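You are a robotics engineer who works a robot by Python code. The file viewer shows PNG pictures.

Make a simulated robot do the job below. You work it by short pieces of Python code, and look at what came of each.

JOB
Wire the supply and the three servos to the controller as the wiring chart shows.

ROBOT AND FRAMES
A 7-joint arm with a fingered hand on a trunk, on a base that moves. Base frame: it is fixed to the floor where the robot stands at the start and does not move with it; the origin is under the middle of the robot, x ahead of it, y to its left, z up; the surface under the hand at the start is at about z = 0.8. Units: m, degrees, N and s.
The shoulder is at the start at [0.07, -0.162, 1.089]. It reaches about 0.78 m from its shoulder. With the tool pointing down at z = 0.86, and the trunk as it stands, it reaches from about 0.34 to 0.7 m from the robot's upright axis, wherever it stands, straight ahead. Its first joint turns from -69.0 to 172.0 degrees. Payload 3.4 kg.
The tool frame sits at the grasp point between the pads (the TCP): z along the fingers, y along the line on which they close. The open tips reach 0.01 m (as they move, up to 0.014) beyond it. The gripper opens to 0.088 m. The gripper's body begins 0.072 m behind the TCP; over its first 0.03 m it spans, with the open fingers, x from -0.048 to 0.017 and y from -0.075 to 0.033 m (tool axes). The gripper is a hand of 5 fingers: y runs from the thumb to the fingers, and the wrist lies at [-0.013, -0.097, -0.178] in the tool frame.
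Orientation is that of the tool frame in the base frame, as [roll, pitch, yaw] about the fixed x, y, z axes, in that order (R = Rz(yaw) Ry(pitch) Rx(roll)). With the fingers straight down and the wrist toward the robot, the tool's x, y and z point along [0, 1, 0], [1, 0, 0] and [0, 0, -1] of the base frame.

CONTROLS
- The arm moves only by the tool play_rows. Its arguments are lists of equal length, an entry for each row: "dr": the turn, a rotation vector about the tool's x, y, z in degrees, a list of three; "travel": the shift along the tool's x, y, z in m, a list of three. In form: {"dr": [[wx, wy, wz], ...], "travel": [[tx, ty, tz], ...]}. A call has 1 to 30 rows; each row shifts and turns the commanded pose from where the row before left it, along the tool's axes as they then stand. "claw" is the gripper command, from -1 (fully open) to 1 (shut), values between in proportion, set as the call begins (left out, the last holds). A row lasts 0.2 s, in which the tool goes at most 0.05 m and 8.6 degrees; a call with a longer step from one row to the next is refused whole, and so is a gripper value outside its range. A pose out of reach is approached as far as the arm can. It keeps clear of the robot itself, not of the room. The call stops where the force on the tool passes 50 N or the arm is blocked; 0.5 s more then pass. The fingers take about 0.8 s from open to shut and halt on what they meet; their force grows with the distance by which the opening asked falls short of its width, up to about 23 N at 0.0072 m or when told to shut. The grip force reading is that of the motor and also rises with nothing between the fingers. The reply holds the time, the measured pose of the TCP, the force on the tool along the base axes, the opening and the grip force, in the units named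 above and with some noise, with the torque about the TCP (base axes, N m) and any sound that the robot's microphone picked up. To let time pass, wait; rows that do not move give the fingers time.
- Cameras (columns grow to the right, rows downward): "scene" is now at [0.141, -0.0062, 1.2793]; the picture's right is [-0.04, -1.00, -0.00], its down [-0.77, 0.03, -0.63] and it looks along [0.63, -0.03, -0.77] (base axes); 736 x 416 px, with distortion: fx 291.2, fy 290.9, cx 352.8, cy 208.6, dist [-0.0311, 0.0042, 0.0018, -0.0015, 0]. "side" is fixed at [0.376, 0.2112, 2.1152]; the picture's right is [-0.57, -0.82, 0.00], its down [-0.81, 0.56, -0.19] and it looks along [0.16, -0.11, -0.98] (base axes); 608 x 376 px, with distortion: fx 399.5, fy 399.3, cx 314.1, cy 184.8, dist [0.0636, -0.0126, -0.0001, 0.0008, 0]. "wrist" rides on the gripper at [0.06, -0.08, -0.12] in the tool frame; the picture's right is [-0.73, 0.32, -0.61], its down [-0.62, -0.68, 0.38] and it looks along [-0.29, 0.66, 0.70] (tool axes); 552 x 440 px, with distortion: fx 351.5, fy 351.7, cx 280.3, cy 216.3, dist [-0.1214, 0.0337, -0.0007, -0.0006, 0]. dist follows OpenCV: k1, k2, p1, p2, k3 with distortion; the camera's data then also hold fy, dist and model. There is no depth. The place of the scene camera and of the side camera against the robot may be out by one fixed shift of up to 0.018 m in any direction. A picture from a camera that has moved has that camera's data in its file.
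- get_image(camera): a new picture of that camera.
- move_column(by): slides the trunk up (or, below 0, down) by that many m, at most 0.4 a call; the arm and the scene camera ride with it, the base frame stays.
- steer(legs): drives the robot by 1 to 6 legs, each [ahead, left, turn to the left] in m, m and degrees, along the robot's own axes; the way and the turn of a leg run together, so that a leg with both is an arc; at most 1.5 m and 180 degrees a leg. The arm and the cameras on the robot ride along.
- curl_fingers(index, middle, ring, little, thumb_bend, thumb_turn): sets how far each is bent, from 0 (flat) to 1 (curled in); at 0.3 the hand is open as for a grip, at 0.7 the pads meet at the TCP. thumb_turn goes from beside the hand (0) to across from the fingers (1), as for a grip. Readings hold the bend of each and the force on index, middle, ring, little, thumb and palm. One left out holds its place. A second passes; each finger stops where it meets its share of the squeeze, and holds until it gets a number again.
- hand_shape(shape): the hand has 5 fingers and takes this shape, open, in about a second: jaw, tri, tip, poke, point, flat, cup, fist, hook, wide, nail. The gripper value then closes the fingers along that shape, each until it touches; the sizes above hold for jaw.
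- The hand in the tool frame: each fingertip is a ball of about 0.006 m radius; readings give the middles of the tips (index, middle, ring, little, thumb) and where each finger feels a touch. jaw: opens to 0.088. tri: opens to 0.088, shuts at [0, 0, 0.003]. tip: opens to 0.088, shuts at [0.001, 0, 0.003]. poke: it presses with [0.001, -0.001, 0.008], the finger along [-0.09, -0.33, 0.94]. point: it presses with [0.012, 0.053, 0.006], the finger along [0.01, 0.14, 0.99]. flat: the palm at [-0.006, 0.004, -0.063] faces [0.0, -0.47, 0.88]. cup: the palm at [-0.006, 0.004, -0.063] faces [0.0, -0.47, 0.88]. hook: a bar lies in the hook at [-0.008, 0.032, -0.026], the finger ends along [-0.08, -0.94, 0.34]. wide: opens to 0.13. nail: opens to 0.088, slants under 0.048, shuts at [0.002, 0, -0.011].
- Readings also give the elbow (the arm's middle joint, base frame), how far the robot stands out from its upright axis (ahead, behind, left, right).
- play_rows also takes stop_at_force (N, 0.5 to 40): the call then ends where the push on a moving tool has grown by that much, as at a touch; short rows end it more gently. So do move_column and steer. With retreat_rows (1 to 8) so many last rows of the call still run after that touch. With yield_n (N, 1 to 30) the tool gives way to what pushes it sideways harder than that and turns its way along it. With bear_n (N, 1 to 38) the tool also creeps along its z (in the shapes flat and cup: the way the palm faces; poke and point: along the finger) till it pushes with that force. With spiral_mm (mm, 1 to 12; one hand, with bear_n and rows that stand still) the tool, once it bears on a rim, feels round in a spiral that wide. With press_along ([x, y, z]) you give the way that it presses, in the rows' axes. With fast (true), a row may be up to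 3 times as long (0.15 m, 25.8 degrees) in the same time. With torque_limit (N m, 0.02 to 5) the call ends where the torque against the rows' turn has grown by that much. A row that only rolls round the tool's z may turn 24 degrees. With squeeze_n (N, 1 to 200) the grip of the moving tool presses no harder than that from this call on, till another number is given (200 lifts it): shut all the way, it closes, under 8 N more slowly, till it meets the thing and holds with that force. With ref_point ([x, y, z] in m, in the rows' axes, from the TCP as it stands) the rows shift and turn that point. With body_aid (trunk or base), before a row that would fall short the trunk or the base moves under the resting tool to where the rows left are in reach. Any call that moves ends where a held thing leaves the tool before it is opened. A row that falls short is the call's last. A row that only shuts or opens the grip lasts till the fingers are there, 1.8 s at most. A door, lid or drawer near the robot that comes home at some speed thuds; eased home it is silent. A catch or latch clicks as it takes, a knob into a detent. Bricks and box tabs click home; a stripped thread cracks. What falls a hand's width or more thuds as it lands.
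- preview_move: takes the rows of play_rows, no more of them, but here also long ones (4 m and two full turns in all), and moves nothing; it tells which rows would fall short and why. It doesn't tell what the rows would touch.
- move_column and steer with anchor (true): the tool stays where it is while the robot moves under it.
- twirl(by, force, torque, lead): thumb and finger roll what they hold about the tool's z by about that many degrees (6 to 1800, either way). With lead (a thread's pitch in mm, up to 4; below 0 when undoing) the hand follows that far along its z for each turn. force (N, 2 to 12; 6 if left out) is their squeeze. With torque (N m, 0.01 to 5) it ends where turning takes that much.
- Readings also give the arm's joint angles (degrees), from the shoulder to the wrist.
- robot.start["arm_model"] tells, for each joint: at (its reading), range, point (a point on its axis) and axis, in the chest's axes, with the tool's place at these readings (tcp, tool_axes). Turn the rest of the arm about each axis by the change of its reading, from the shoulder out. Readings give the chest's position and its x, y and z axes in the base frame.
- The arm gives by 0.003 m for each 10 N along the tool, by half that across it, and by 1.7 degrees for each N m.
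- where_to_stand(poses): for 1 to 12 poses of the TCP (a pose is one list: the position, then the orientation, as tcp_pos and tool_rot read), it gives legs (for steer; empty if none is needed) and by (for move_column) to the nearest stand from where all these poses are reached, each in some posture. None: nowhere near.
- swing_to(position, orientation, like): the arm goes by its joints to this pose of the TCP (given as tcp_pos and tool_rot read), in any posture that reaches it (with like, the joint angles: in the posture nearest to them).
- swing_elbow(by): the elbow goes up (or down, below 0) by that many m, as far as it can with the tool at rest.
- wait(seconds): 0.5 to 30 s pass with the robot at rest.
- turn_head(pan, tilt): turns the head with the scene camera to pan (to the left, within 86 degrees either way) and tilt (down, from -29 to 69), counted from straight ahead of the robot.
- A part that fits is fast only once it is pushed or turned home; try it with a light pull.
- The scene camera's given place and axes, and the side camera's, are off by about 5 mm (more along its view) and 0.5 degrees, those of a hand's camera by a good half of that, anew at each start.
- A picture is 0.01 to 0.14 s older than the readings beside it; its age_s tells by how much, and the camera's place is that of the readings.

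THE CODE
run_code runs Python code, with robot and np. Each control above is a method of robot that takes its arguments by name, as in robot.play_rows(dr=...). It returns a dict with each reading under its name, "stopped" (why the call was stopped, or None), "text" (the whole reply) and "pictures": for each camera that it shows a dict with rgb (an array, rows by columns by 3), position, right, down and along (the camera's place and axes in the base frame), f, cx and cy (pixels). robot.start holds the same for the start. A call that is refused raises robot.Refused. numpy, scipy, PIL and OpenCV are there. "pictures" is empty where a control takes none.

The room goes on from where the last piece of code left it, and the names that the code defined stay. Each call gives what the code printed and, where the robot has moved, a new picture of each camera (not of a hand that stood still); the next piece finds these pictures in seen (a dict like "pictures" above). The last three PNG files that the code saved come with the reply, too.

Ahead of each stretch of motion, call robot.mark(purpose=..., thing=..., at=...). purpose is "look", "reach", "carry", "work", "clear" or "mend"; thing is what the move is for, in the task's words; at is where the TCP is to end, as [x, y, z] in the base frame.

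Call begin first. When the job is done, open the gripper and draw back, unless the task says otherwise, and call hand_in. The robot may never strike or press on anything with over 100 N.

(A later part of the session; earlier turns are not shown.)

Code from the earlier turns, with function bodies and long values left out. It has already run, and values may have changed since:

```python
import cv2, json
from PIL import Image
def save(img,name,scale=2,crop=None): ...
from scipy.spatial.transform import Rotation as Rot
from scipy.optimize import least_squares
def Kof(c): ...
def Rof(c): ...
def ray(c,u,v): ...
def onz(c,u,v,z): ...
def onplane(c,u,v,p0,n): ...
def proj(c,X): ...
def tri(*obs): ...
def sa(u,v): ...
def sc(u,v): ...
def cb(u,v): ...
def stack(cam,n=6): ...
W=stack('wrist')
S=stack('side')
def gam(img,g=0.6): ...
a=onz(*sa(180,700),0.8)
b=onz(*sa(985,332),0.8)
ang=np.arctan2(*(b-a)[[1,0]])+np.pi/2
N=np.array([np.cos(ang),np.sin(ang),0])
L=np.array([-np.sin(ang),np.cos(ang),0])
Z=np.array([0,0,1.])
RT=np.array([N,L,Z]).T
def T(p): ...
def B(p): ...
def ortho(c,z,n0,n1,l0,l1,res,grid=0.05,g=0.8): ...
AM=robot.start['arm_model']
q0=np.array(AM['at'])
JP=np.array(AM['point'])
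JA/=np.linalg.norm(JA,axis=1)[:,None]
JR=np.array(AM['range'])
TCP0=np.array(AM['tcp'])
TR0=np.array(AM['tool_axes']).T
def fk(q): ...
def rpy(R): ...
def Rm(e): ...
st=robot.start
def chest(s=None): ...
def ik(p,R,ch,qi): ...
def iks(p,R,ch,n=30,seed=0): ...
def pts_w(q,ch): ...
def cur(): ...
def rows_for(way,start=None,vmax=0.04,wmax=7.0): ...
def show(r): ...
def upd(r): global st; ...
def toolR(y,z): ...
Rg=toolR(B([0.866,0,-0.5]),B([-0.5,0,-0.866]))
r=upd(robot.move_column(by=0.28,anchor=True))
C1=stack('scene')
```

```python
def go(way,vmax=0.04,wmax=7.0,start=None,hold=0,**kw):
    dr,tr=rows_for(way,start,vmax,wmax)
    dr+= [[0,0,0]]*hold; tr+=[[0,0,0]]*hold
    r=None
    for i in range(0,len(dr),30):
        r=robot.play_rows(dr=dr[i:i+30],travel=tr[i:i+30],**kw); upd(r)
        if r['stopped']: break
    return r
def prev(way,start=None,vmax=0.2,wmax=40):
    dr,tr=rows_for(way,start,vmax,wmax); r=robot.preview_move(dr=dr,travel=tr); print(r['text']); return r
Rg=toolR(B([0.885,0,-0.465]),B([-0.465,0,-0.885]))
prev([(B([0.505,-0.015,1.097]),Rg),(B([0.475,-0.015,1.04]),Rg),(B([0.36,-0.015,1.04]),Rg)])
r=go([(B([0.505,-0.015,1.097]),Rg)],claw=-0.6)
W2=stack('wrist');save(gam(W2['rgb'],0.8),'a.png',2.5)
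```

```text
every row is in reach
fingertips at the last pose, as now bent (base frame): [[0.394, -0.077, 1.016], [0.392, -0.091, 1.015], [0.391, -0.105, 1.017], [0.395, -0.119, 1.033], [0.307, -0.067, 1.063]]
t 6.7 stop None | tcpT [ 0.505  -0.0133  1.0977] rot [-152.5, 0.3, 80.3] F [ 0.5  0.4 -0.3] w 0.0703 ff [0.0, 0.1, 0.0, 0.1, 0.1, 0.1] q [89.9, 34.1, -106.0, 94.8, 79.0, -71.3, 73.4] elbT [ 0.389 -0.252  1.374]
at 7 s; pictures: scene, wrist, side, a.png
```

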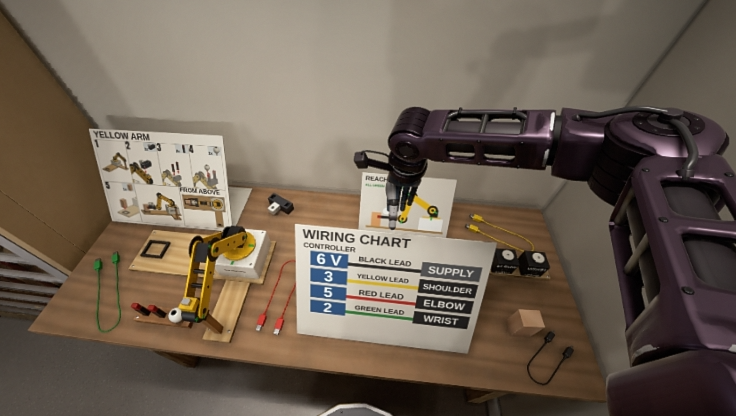

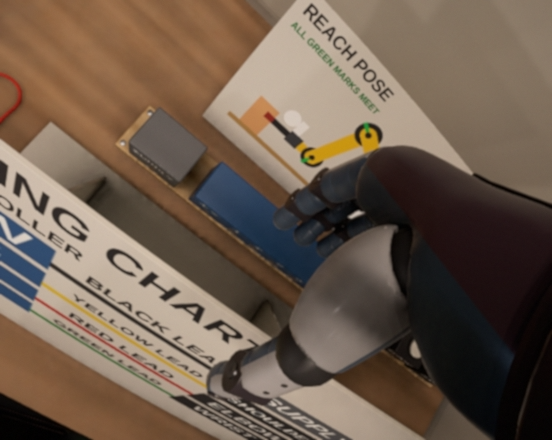

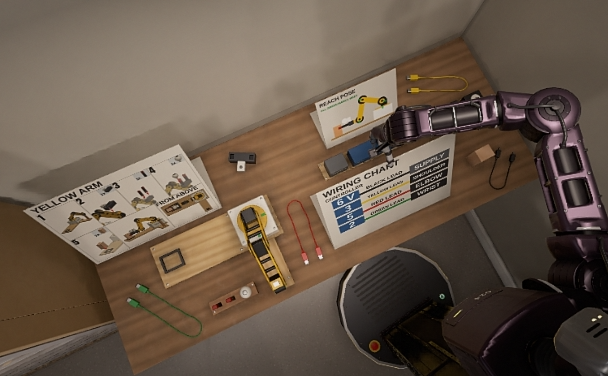

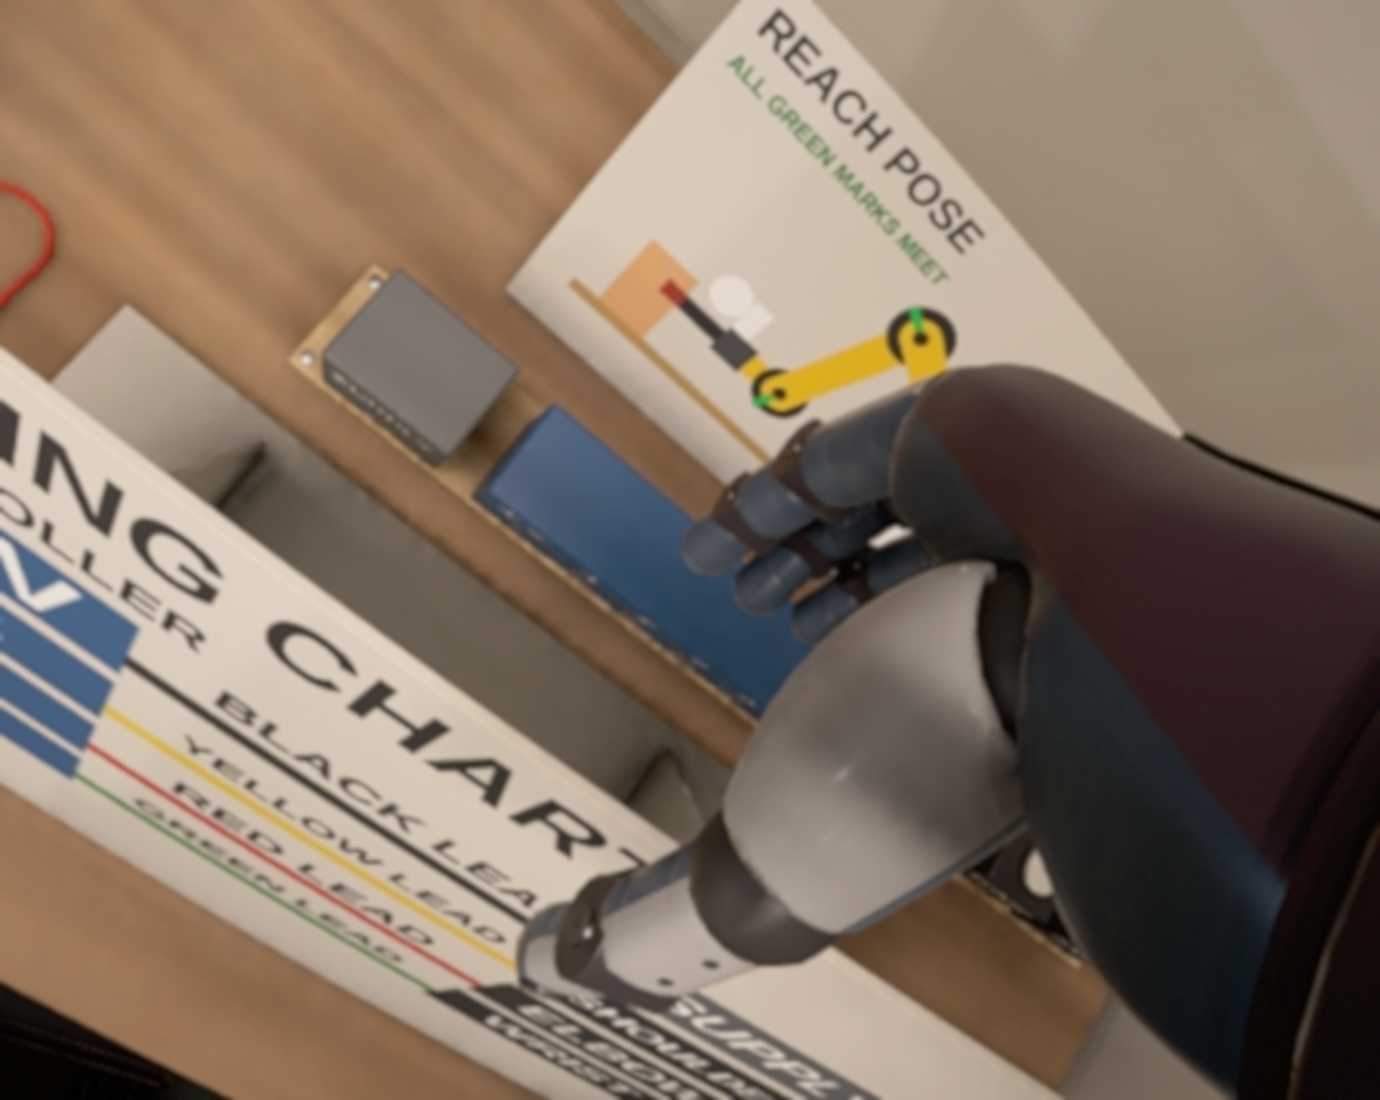

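```python
def px(c,u,v,s,x0=0,y0=0): return (c,x0+(u+.5)/s-.5,y0+(v+.5)/s-.5)
w0=lambda u,v:px(W,u,v,4,0,130); w2=lambda u,v:px(W2,u,v,2.5)
def tt(n,*o):
    X,e=tri(*o);print(n,T(X),e);return T(X)
tt('T top-left',w0(166,738),w2(622,832))
tt('supply BR top',w0(290,268),w2(517,370))
tt('supply FR top',w0(119,389),w2(451,452))
tt('supply BL top',w0(100,72),w2(399,269))
tt('supply FR bot',w0(105,460),w2(438,467))
tt('ctrl BL top',w0(352,340),w2(555,405))
tt('ctrl FL top',w0(190,463),w2(489,485))
tt('reach BL',w0(312,203),w2(506,290))
for z in (1.055,1.06,1.065,1.07):
    print(z,[T(onz(*o,z))[0].round(4) for o in (w0(0,432),w0(880,1225),w2(0,345),w2(680,845),w2(1060,1090))])
print('foot corner',T(onz(*w2(128,305),0.798)),'board FL',T(onz(*w2(290,358),0.803)))
print(st['head pan, tilt'])
```

```text
T top-left [ 0.4777 -0.0392  1.0503] [0.0005, 0.0005]
supply BR top [0.5999 0.0402 0.8645] [0.0003, 0.0003]
supply FR top [0.5536 0.0395 0.8607] [0.0007, 0.0007]
supply BL top [0.5992 0.1041 0.8653] [0.0001, 0.0001]
supply FR bot [0.552  0.0387 0.8161] [0.0005, 0.0005]
ctrl BL top [0.5998 0.0179 0.8617] [0.0001, 0.0001]
ctrl FL top [0.554  0.0179 0.8565] [0.0003, 0.0003]
reach BL [0.6465 0.0692 0.8013] [0.0, 0.0]
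1.055 [np.float64(0.4854), np.float64(0.4859), np.float64(0.483), np.float64(0.4833), np.float64(0.4853)]
1.06 [np.float64(0.4842), np.float64(0.4847), np.float64(0.4832), np.float64(0.4835), np.float64(0.4854)]
1.065 [np.float64(0.4831), np.float64(0.4836), np.float64(0.4834), np.float64(0.4836), np.float64(0.4855)]
1.07 [np.float64(0.482), np.float64(0.4824), np.float64(0.4835), np.float64(0.4838), np.float64(0.4856)]
foot corner [0.5229 0.1908 0.798 ] board FL [0.5502 0.1224 0.803 ]
[-2.4, 50.6]
at 7 s; pictures: none, as the robot has not moved
```

```python
r=go([(B([0.4715,-0.015,1.0375]),Rg)],vmax=0.025,stop_at_force=5)
r=upd(robot.play_rows(dr=[[0,0,0]],travel=[[0,0,0]],claw=1,squeeze_n=15)); print(r['text'])
```

```text
t 10.4 stop None | tcpT [ 0.4709 -0.0143  1.0367] rot [-152.4, -0.1, 80.4] F [-0.3  0.6 -0.1] w 0.0703 ff [0.0, 0.0, 0.0, 0.0, 0.0, 0.0] q [86.5, 33.9, -113.4, 99.6, 72.1, -63.9, 82.1] elbT [ 0.385 -0.252  1.352]
t 13.4 stop None | tcpT [ 0.4707 -0.0145  1.0362] rot [-152.4, -0.1, 80.5] F [ 0.  -0.8 -1.2] w 0.0 ff [4.8, 1.9, 1.9, 1.7, 9.5, 0.0] q [86.5, 33.9, -113.5, 99.7, 72.1, -63.9, 82.1] elbT [ 0.385 -0.252  1.352]
clock: 13.4
tcp_pos: [0.4616, -0.0931, 1.0362]
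tool_rot: [-152.4, -0.1, 80.5]
wrist_force: [-0.1, -0.8, -1.2]
mean force: [0.01, 0.02, -0.12]
wrist_torque: [0.03, 0.03, 0.08]
width: 0.0
finger_force: 14.6
shape: jaw
bend: [0.7, 0.71, 0.71, 0.71, 0.68, 1.0]
finger forces: [4.8, 1.9, 1.9, 1.7, 9.5, 0.0]
fingertips: [[0.0046, 0.0019, 0.0024], [-0.0088, 0.0031, 0.0037], [-0.0233, 0.0018, 0.0002], [-0.0375, 0.0014, -0.0097], [-0.0002, -0.0089, 0.0028]]
touch: [[0.0058, -0.0021, 0.003], [-0.0096, -0.0016, 0.003], [-0.0228, -0.002, 0.0013], [-0.0372, -0.0023, -0.0099], [-0.0003, -0.0046, 0.0025]]
joint angles: [86.5, 33.9, -113.5, 99.7, 72.1, -63.9, 82.1]
elbow: [0.3374, -0.3127, 1.3521]
joints allow a turn about the tool's z of: [70.0, -110.0]
trunk travel left (down, up): [-0.869, 0.071]
robot x, y, heading: [0.0022, 0.0012, 0.2]
stands out: [0.525, 0.261, 0.261, 0.386]
chest position: [0.0012, -0.0023, 1.3784]
chest axes: [[1.0, 0.0, -0.0011], [0.0, 1.0, 0.0015], [0.0011, -0.0015, 1.0]]
head pan, tilt: [-2.4, 50.6]
at 13 s; pictures: scene, wrist, side
```

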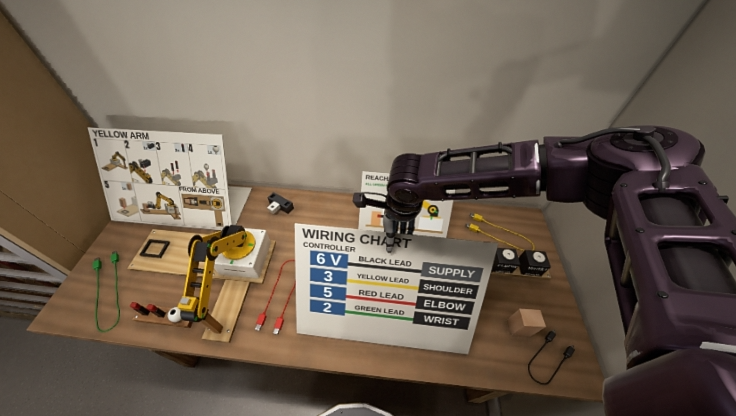

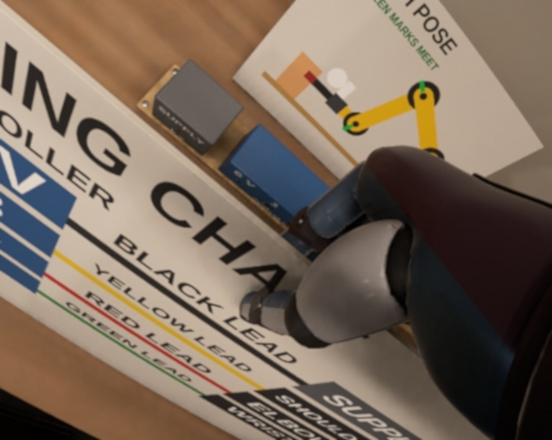

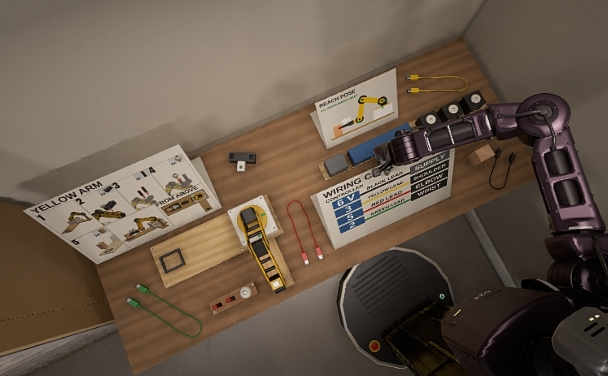

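```python
robot.mark(purpose="carry",thing="wiring chart",at=B([0.36,-0.015,1.04]).tolist())
p,R=cur()
r=go([(p+B([-0.012,0,0.002]),R)],vmax=0.002,stop_at_force=6,hold=3); print(r['text'])
```

```text
t 15.8 stop None | tcpT [ 0.4573 -0.0172  1.0397] rot [-152.3, -0.4, 80.5] F [ 0.6  0.5 -1.9] w 0.0 ff [8.4, 3.2, 2.2, 0.5, 13.5, 0.0] q [86.8, 35.2, -113.4, 103.1, 71.1, -64.6, 84.0] elbT [ 0.386 -0.259  1.352]
clock: 15.8
tcp_pos: [0.448, -0.0936, 1.0397]
tool_rot: [-152.3, -0.4, 80.5]
wrist_force: [0.7, 0.4, -1.9]
mean force: [0.15, -0.27, -1.93]
wrist_torque: [0.01, -0.01, 0.02]
width: 0.0
finger_force: 15.6
shape: jaw
bend: [0.7, 0.71, 0.71, 0.72, 0.68, 1.0]
finger forces: [8.4, 3.2, 2.2, 0.5, 13.5, 0.0]
fingertips: [[0.002, 0.0021, 0.0027], [-0.0088, 0.0017, 0.0029], [-0.0237, 0.0007, -0.0008], [-0.0359, -0.0004, -0.0095], [-0.0003, -0.008, 0.0017]]
touch: [[0.0033, -0.0009, 0.0028], [-0.0089, -0.0014, 0.0033], [-0.0228, -0.0034, 0.0005], [-0.0358, -0.0038, -0.0104], [0.001, -0.0031, 0.0025]]
joint angles: [86.8, 35.2, -113.4, 103.1, 71.1, -64.6, 84.0]
elbow: [0.3369, -0.3204, 1.3523]
joints allow a turn about the tool's z of: [70.0, -110.0]
trunk travel left (down, up): [-0.869, 0.071]
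robot x, y, heading: [0.0022, 0.0012, 0.2]
stands out: [0.514, 0.261, 0.261, 0.391]
chest position: [0.0012, -0.0023, 1.3785]
chest axes: [[1.0, 0.0, -0.0011], [0.0, 1.0, 0.0016], [0.0011, -0.0016, 1.0]]
head pan, tilt: [-2.4, 50.6]
at 16 s; pictures: scene, wrist, side
```

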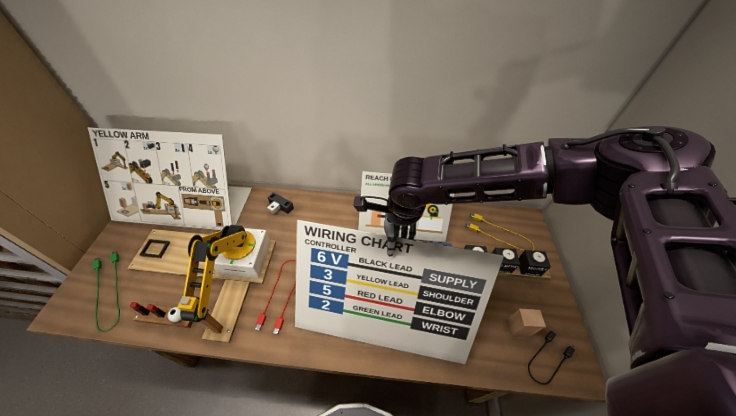

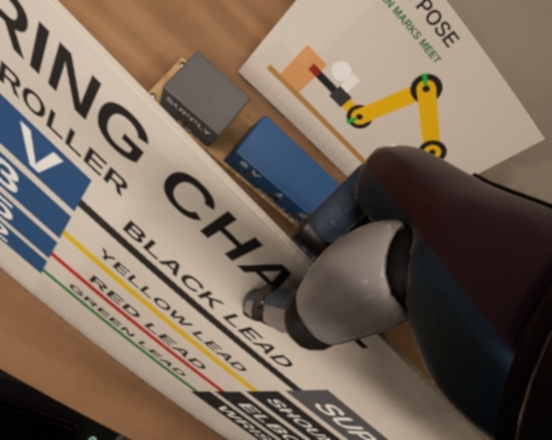

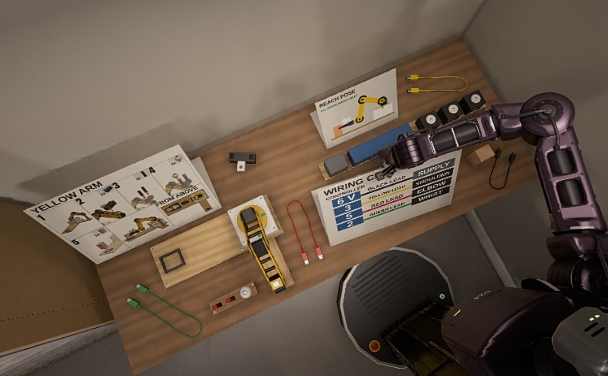

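```python
S3=stack('side');C3=stack('scene');W3=stack('wrist')
for n_,uv in dict(v6=(243,575),s1=(362,682),s2=(465,774),s3=(560,865),s4=(655,948),s5=(750,1028)).items():
    print(n_,T(onplane(*w0(*uv),B([0.553,0,0]),N)))
save(gam(S3['rgb'],0.8),'a.png',6,(290,100,510,270))
save(gam(C3['rgb'],0.8),'b.png',5,(280,200,560,390))
save(gam(W3['rgb'],0.7),'c.png',6,(130,40,350,260))
```

```text
v6 [ 0.553  -0.0052  0.8241]
s1 [ 0.553  -0.0443  0.8289]
s2 [ 0.553  -0.0781  0.8321]
s3 [ 0.553  -0.1116  0.8297]
s4 [ 0.553  -0.1441  0.8314]
s5 [ 0.553  -0.1768  0.8339]
at 16 s; pictures: a.png, b.png, c.png
```

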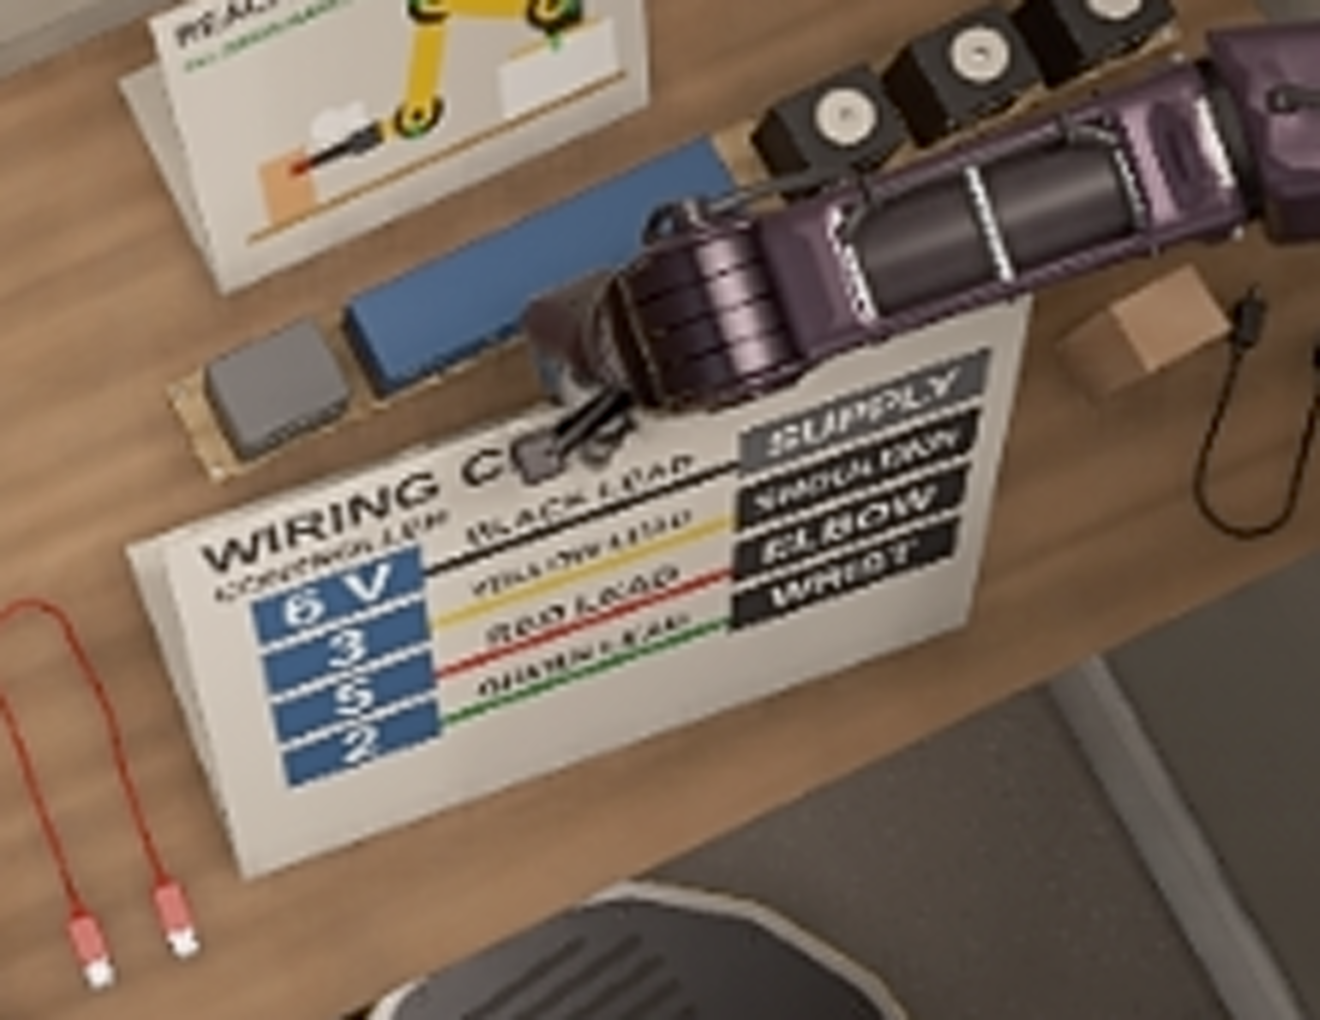

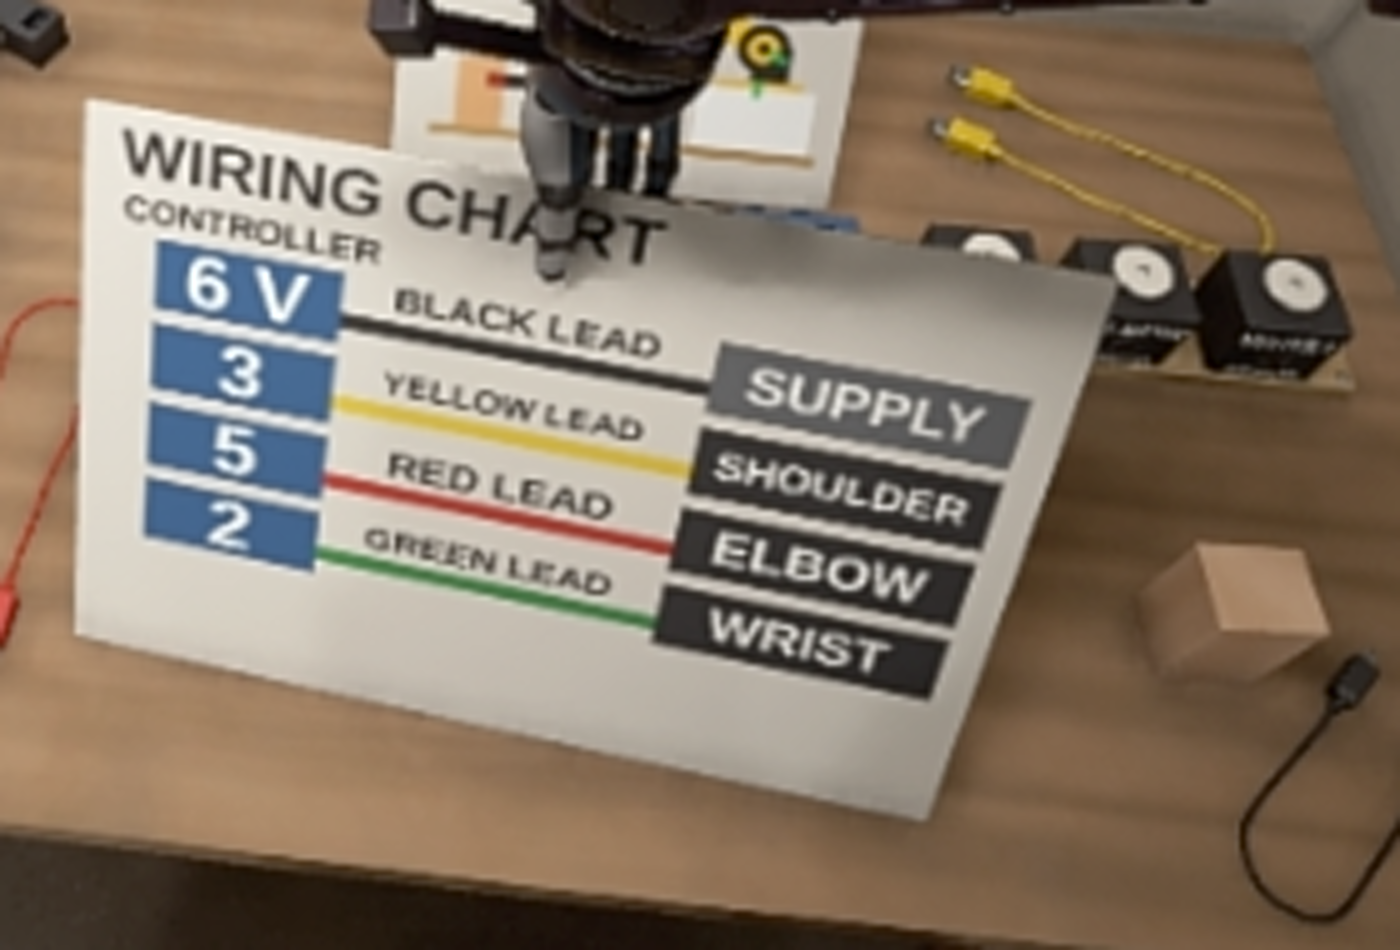

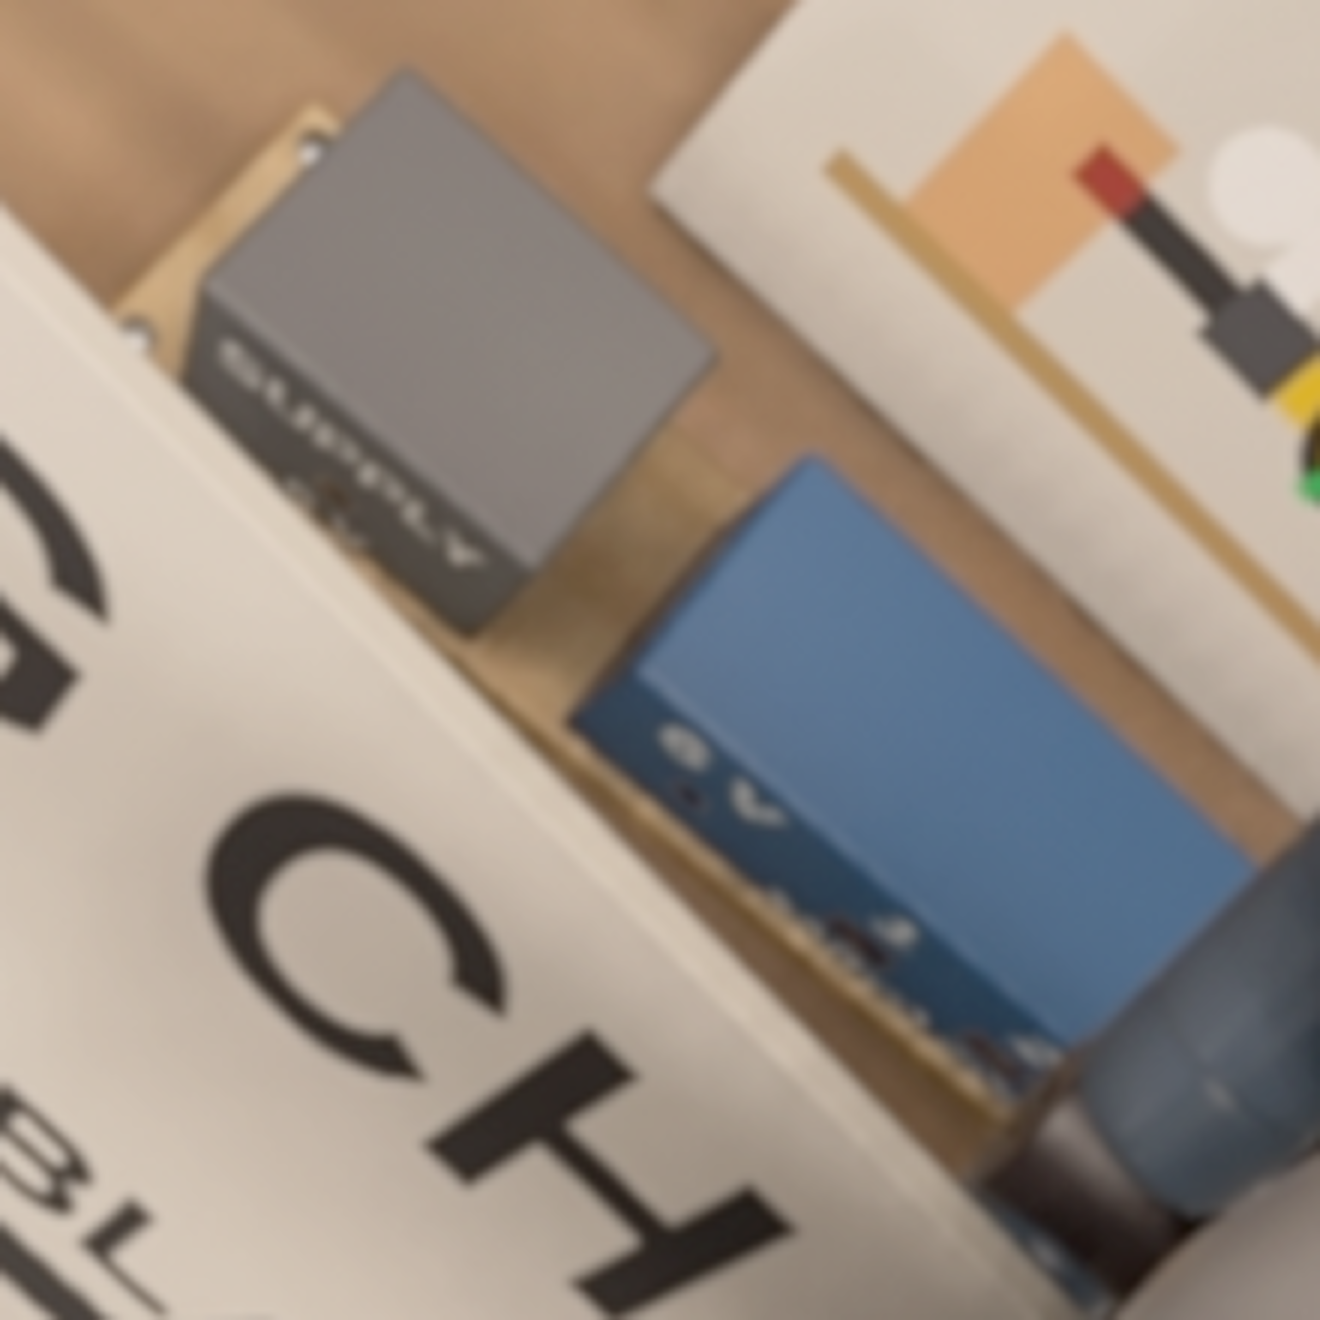

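```python
s3=lambda u,v:px(S3,u,v,6,290,100);c3=lambda u,v:px(C3,u,v,5,280,200)
BL=tt('BL',s3(245,880),c3(76,634));BR=tt('BR',s3(968,625),c3(928,820));TL=tt('TL',s3(160,535),c3(86,99))
print(T(onz(*s3(245,880),0.795)),T(onz(*s3(968,625),0.795)),T(onz(*s3(125,548),0.795)))
print(T(onz(*c3(86,99),TL[2])),T(onz(*c3(1118,280),TL[2])))
print('table edge',T(onz(*c3(0,825),0.795)),T(onz(*c3(1240,948),0.795)))
```

```text
BL [0.3625 0.1995 0.7877] [0.0001, 0.0001]
BR [ 0.3218 -0.2244  0.802 ] [0.0052, 0.0052]
TL [0.5083 0.1856 1.0642] [0.0026, 0.0026]
[0.3622 0.2    0.795 ] [ 0.3207 -0.2216  0.795 ] [0.5563 0.1819 0.795 ]
[0.5065 0.1875 1.0642] [ 0.469  -0.2432  1.0642]
table edge [0.268  0.2117 0.795 ] [ 0.2862 -0.3709  0.795 ]
at 16 s; pictures: none, as the robot has not moved
```

```python
def segdist(a,b,c,d):
    s=np.linspace(0,1,25)[:,None];Pp=a+(b-a)*s;v=d-c
    t=np.clip(((Pp-c)@v)/(v@v),0,1)[:,None];return np.linalg.norm(Pp-(c+t*v),axis=1).min()
def chestT(n,l,z,head=0.):
    return (B([n,l,z]),Rot.from_euler('z',head,degrees=True).as_matrix())
def RG(head=0,tilt=0,flip=False):
    # plug axis at table heading 'head'; flip False: thumb right (camera behind the plug); tilt>0: fingers point toward the plug's nose
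    h=np.radians(head);a=B([np.cos(h),np.sin(h),0]);lft=B([-np.sin(h),np.cos(h),0]);t=np.radians(tilt)
    return toolR(-lft if flip else lft,a*np.sin(t)-Z*np.cos(t))
top=(B([0.365,-0.235,1.063]),B([0.365,0.19,1.063]))
def clr(q,ch,top=top):
    p=pts_w(q,ch);return min(segdist(p[1],p[3],*top),segdist(p[3],p[4],*top),segdist(p[4],p[5],*top))
for base in [(0.0,0.0,1.33),(0.1,0,1.38),(0.1,-0.08,1.36)]:
  ch=chestT(*base,head=-9.6)
  for nm,p,R in [('supply',[0.53,0.07,0.83],RG(0,0)),('s3',[0.53,-0.11,0.83],RG()),('s3 tilt',[0.53,-0.11,0.83],RG(0,-15)),('pick',[0.46,0.0,0.805],RG()),('wrist',[0.53,-0.44,0.835],RG()),('s3 flip',[0.53,-0.11,0.83],RG(0,0,True))]:
    qs=[q for q in iks(B(p),R,ch,14) if q[2]<0]
    qs.sort(key=lambda q:pts_w(q,ch)[3][2])
    print(base,nm,[(T(pts_w(q,ch)[3]).round(2).tolist(),round(clr(q,ch),3)) for q in qs[::max(1,len(qs)//3)]])
save(gam(S3['rgb'],0.6),'a.png',5,(330,200,608,376))
```

```text
(0.0, 0.0, 1.33) supply []
(0.0, 0.0, 1.33) s3 []
(0.0, 0.0, 1.33) s3 tilt []
(0.0, 0.0, 1.33) pick [([0.24, -0.18, 1.07], np.float64(0.048)), ([0.33, -0.22, 1.17], np.float64(0.042)), ([0.35, -0.18, 1.2], np.float64(0.067))]
(0.0, 0.0, 1.33) wrist []
(0.0, 0.0, 1.33) s3 flip [([0.3, -0.08, 1.14], np.float64(0.012)), ([0.32, -0.1, 1.15], np.float64(0.045)), ([0.32, -0.1, 1.15], np.float64(0.045)), ([0.32, -0.1, 1.15], np.float64(0.045)), ([0.32, -0.1, 1.15], np.float64(0.045))]
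(0.1, 0, 1.38) supply [([0.33, -0.14, 1.12], np.float64(0.019)), ([0.42, -0.16, 1.2], np.float64(0.133)), ([0.44, -0.13, 1.22], np.float64(0.148)), ([0.44, -0.13, 1.22], np.float64(0.148)), ([0.44, -0.13, 1.22], np.float64(0.148))]
(0.1, 0, 1.38) s3 [([0.3, -0.22, 1.11], np.float64(0.002)), ([0.31, -0.25, 1.12], np.float64(0.022)), ([0.39, -0.29, 1.2], np.float64(0.116)), ([0.43, -0.25, 1.24], np.float64(0.147))]
(0.1, 0, 1.38) s3 tilt [([0.37, -0.19, 1.15], np.float64(0.064)), ([0.38, -0.2, 1.15], np.float64(0.071)), ([0.4, -0.22, 1.18], np.float64(0.105))]
(0.1, 0, 1.38) pick [([0.25, -0.2, 1.08], np.float64(0.042)), ([0.42, -0.23, 1.2], np.float64(0.095)), ([0.43, -0.21, 1.22], np.float64(0.101))]
(0.1, 0, 1.38) wrist []
(0.1, 0, 1.38) s3 flip [([0.42, -0.17, 1.19], np.float64(0.118)), ([0.42, -0.17, 1.19], np.float64(0.118)), ([0.42, -0.17, 1.19], np.float64(0.118)), ([0.42, -0.17, 1.19], np.float64(0.118))]
(0.1, -0.08, 1.36) supply [([0.34, -0.16, 1.12], np.float64(0.026)), ([0.42, -0.18, 1.18], np.float64(0.121)), ([0.42, -0.15, 1.2], np.float64(0.139))]
(0.1, -0.08, 1.36) s3 [([0.31, -0.3, 1.09], np.float64(0.049)), ([0.43, -0.33, 1.21], np.float64(0.143)), ([0.45, -0.29, 1.24], np.float64(0.156))]
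(0.1, -0.08, 1.36) s3 tilt [([0.36, -0.25, 1.11], np.float64(0.039)), ([0.36, -0.27, 1.12], np.float64(0.054)), ([0.41, -0.29, 1.17], np.float64(0.124)), ([0.44, -0.26, 1.21], np.float64(0.157))]
(0.1, -0.08, 1.36) pick [([0.26, -0.22, 1.06], np.float64(0.053)), ([0.36, -0.29, 1.12], np.float64(0.04)), ([0.44, -0.23, 1.21], np.float64(0.105))]
(0.1, -0.08, 1.36) wrist []
(0.1, -0.08, 1.36) s3 flip [([0.42, -0.17, 1.19], np.float64(0.122)), ([0.42, -0.17, 1.19], np.float64(0.122)), ([0.42, -0.17, 1.19], np.float64(0.122))]
at 16 s; pictures: a.png
```

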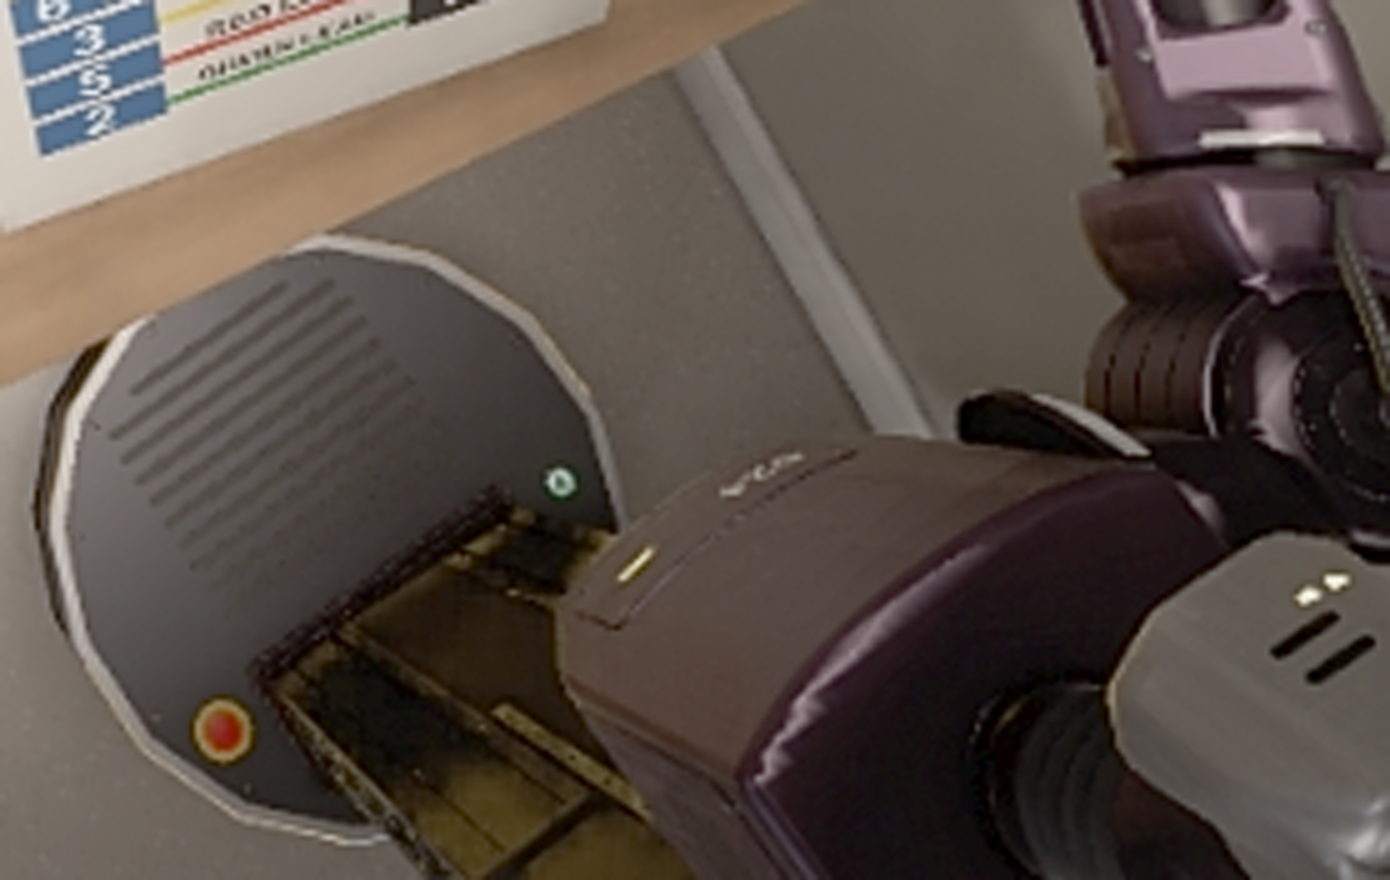

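```python
p,R=cur()
Rz=lambda a:Rot.from_euler('z',a,degrees=True).as_matrix()
pm=p+B([-0.05,0.001,0]);pe=B([0.348,-0.016,1.0375])
r=go([(pm,Rz(5.4)@R),(pe,Rz(5.4)@R)],vmax=0.008,stop_at_force=8,hold=2); print(r['mean force'],r['wrist_torque'])
S4=stack('side');C4=stack('scene')
Image.fromarray(ortho(S4,0.795,0.1,0.75,-0.6,0.45,0.0008,0.05)).save('a.png')
save(gam(C4['rgb'],0.8),'b.png',4,(240,200,560,416))
```

```text
t 21.3 stop None | tcpT [ 0.3491 -0.0152  1.0389] rot [-152.2, -0.4, 85.8] F [ 0.4  0.4 -1.3] w 0.0 ff [7.9, 2.9, 2.1, 0.6, 12.7, 0.1] q [85.1, 37.2, -115.8, 126.8, 58.9, -71.3, 101.8] elbT [ 0.379 -0.267  1.343]
[0.37, -0.29, -0.54] [0.0, 0.03, 0.04]
at 21 s; pictures: scene, wrist, side, a.png, b.png
```

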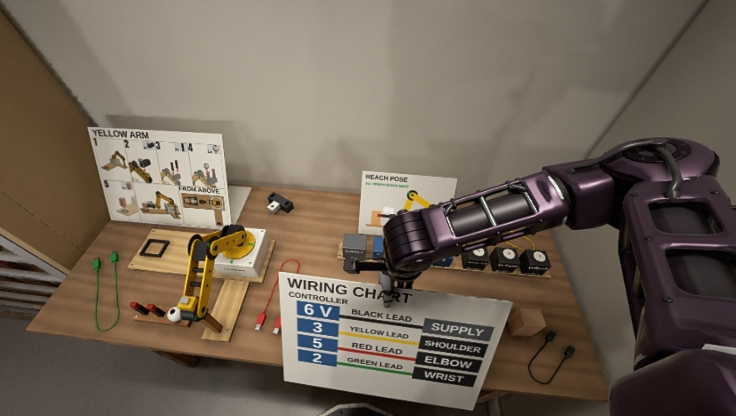

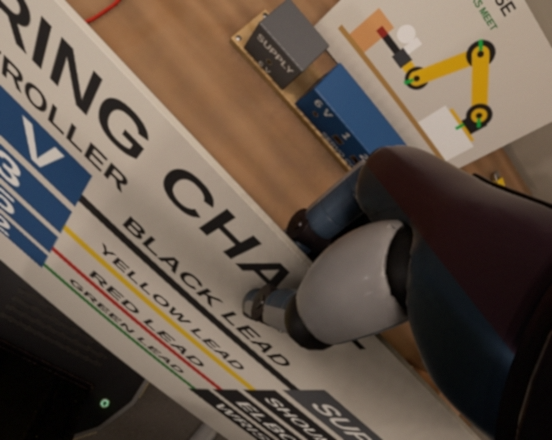

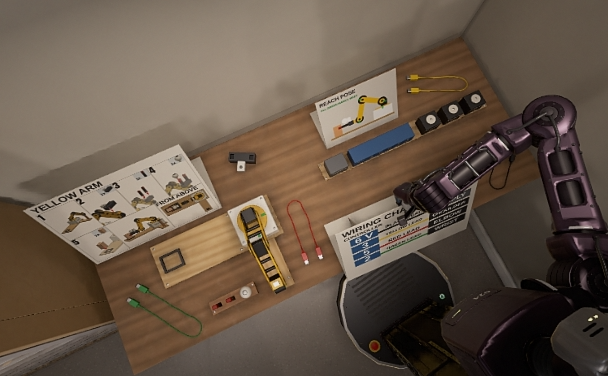

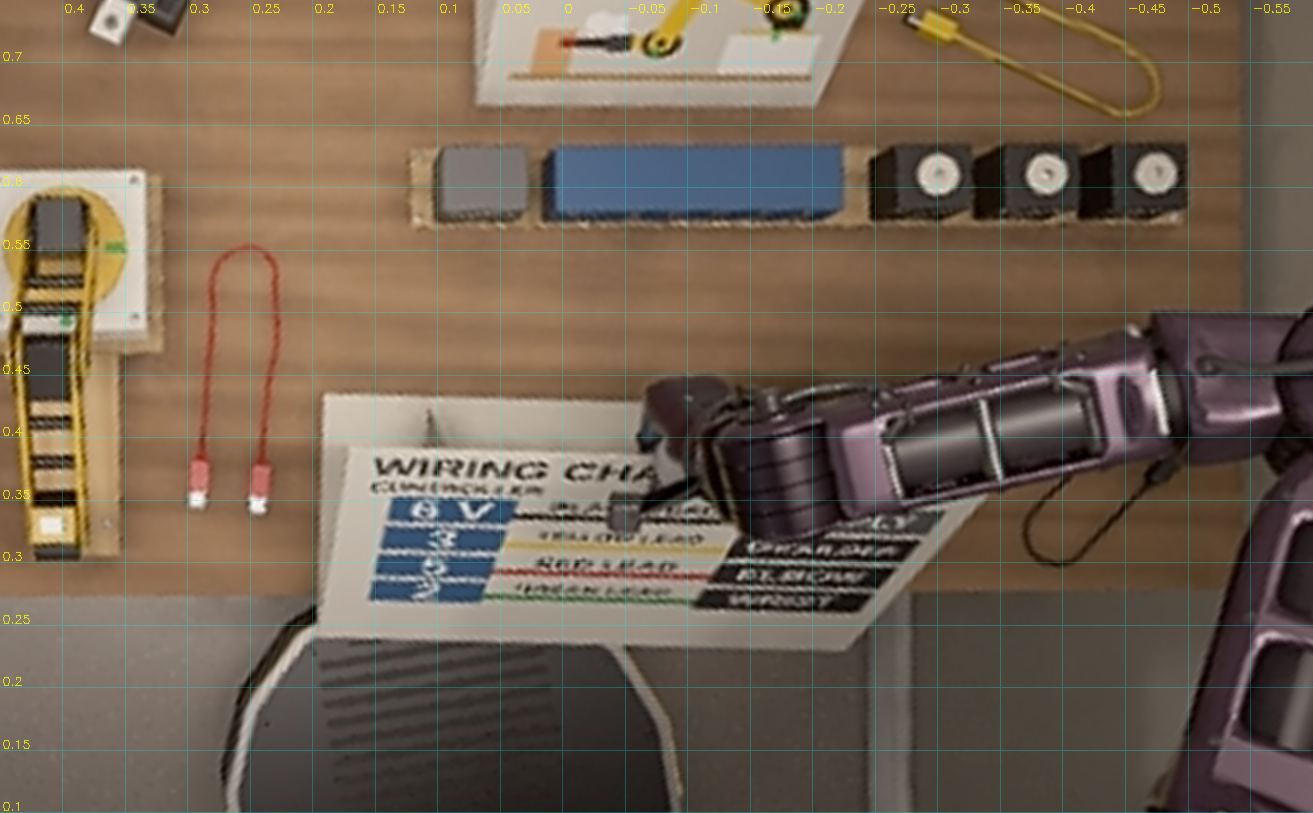

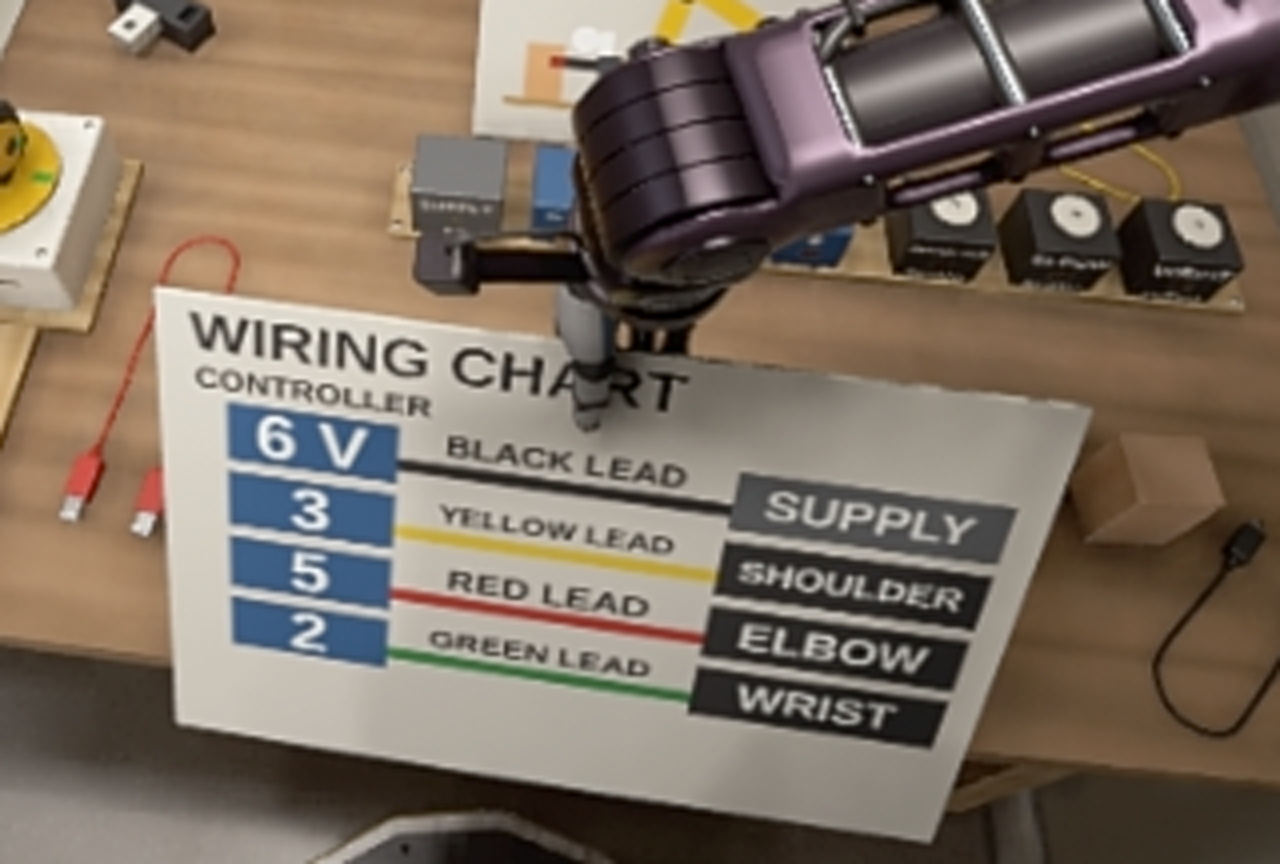

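```python
p,R=cur()
pe=B([0.342,-0.076,1.037])
robot.mark(purpose="carry",thing="wiring chart",at=pe.tolist())
r=go([(pe,Rz(1.0)@R)],vmax=0.008,stop_at_force=8,hold=2); print(r['mean force'],r['wrist_torque'])
S4=stack('side')
Image.fromarray(ortho(S4,0.795,0.1,0.75,-0.6,0.45,0.0008,0.05)).save('a.png')
```

```text
t 24.6 stop None | tcpT [ 0.3426 -0.0757  1.0371] rot [-152.2, 0.0, 86.9] F [-0.2 -0.7  0.7] w 0.0 ff [9.4, 2.3, 1.4, 0.0, 12.8, 0.1] q [85.5, 49.6, -119.0, 132.4, 54.9, -69.4, 95.0] elbT [ 0.346 -0.328  1.346]
[0.08, -0.11, -1.14] [0.0, 0.01, 0.05]
at 25 s; pictures: scene, wrist, side, a.png
```

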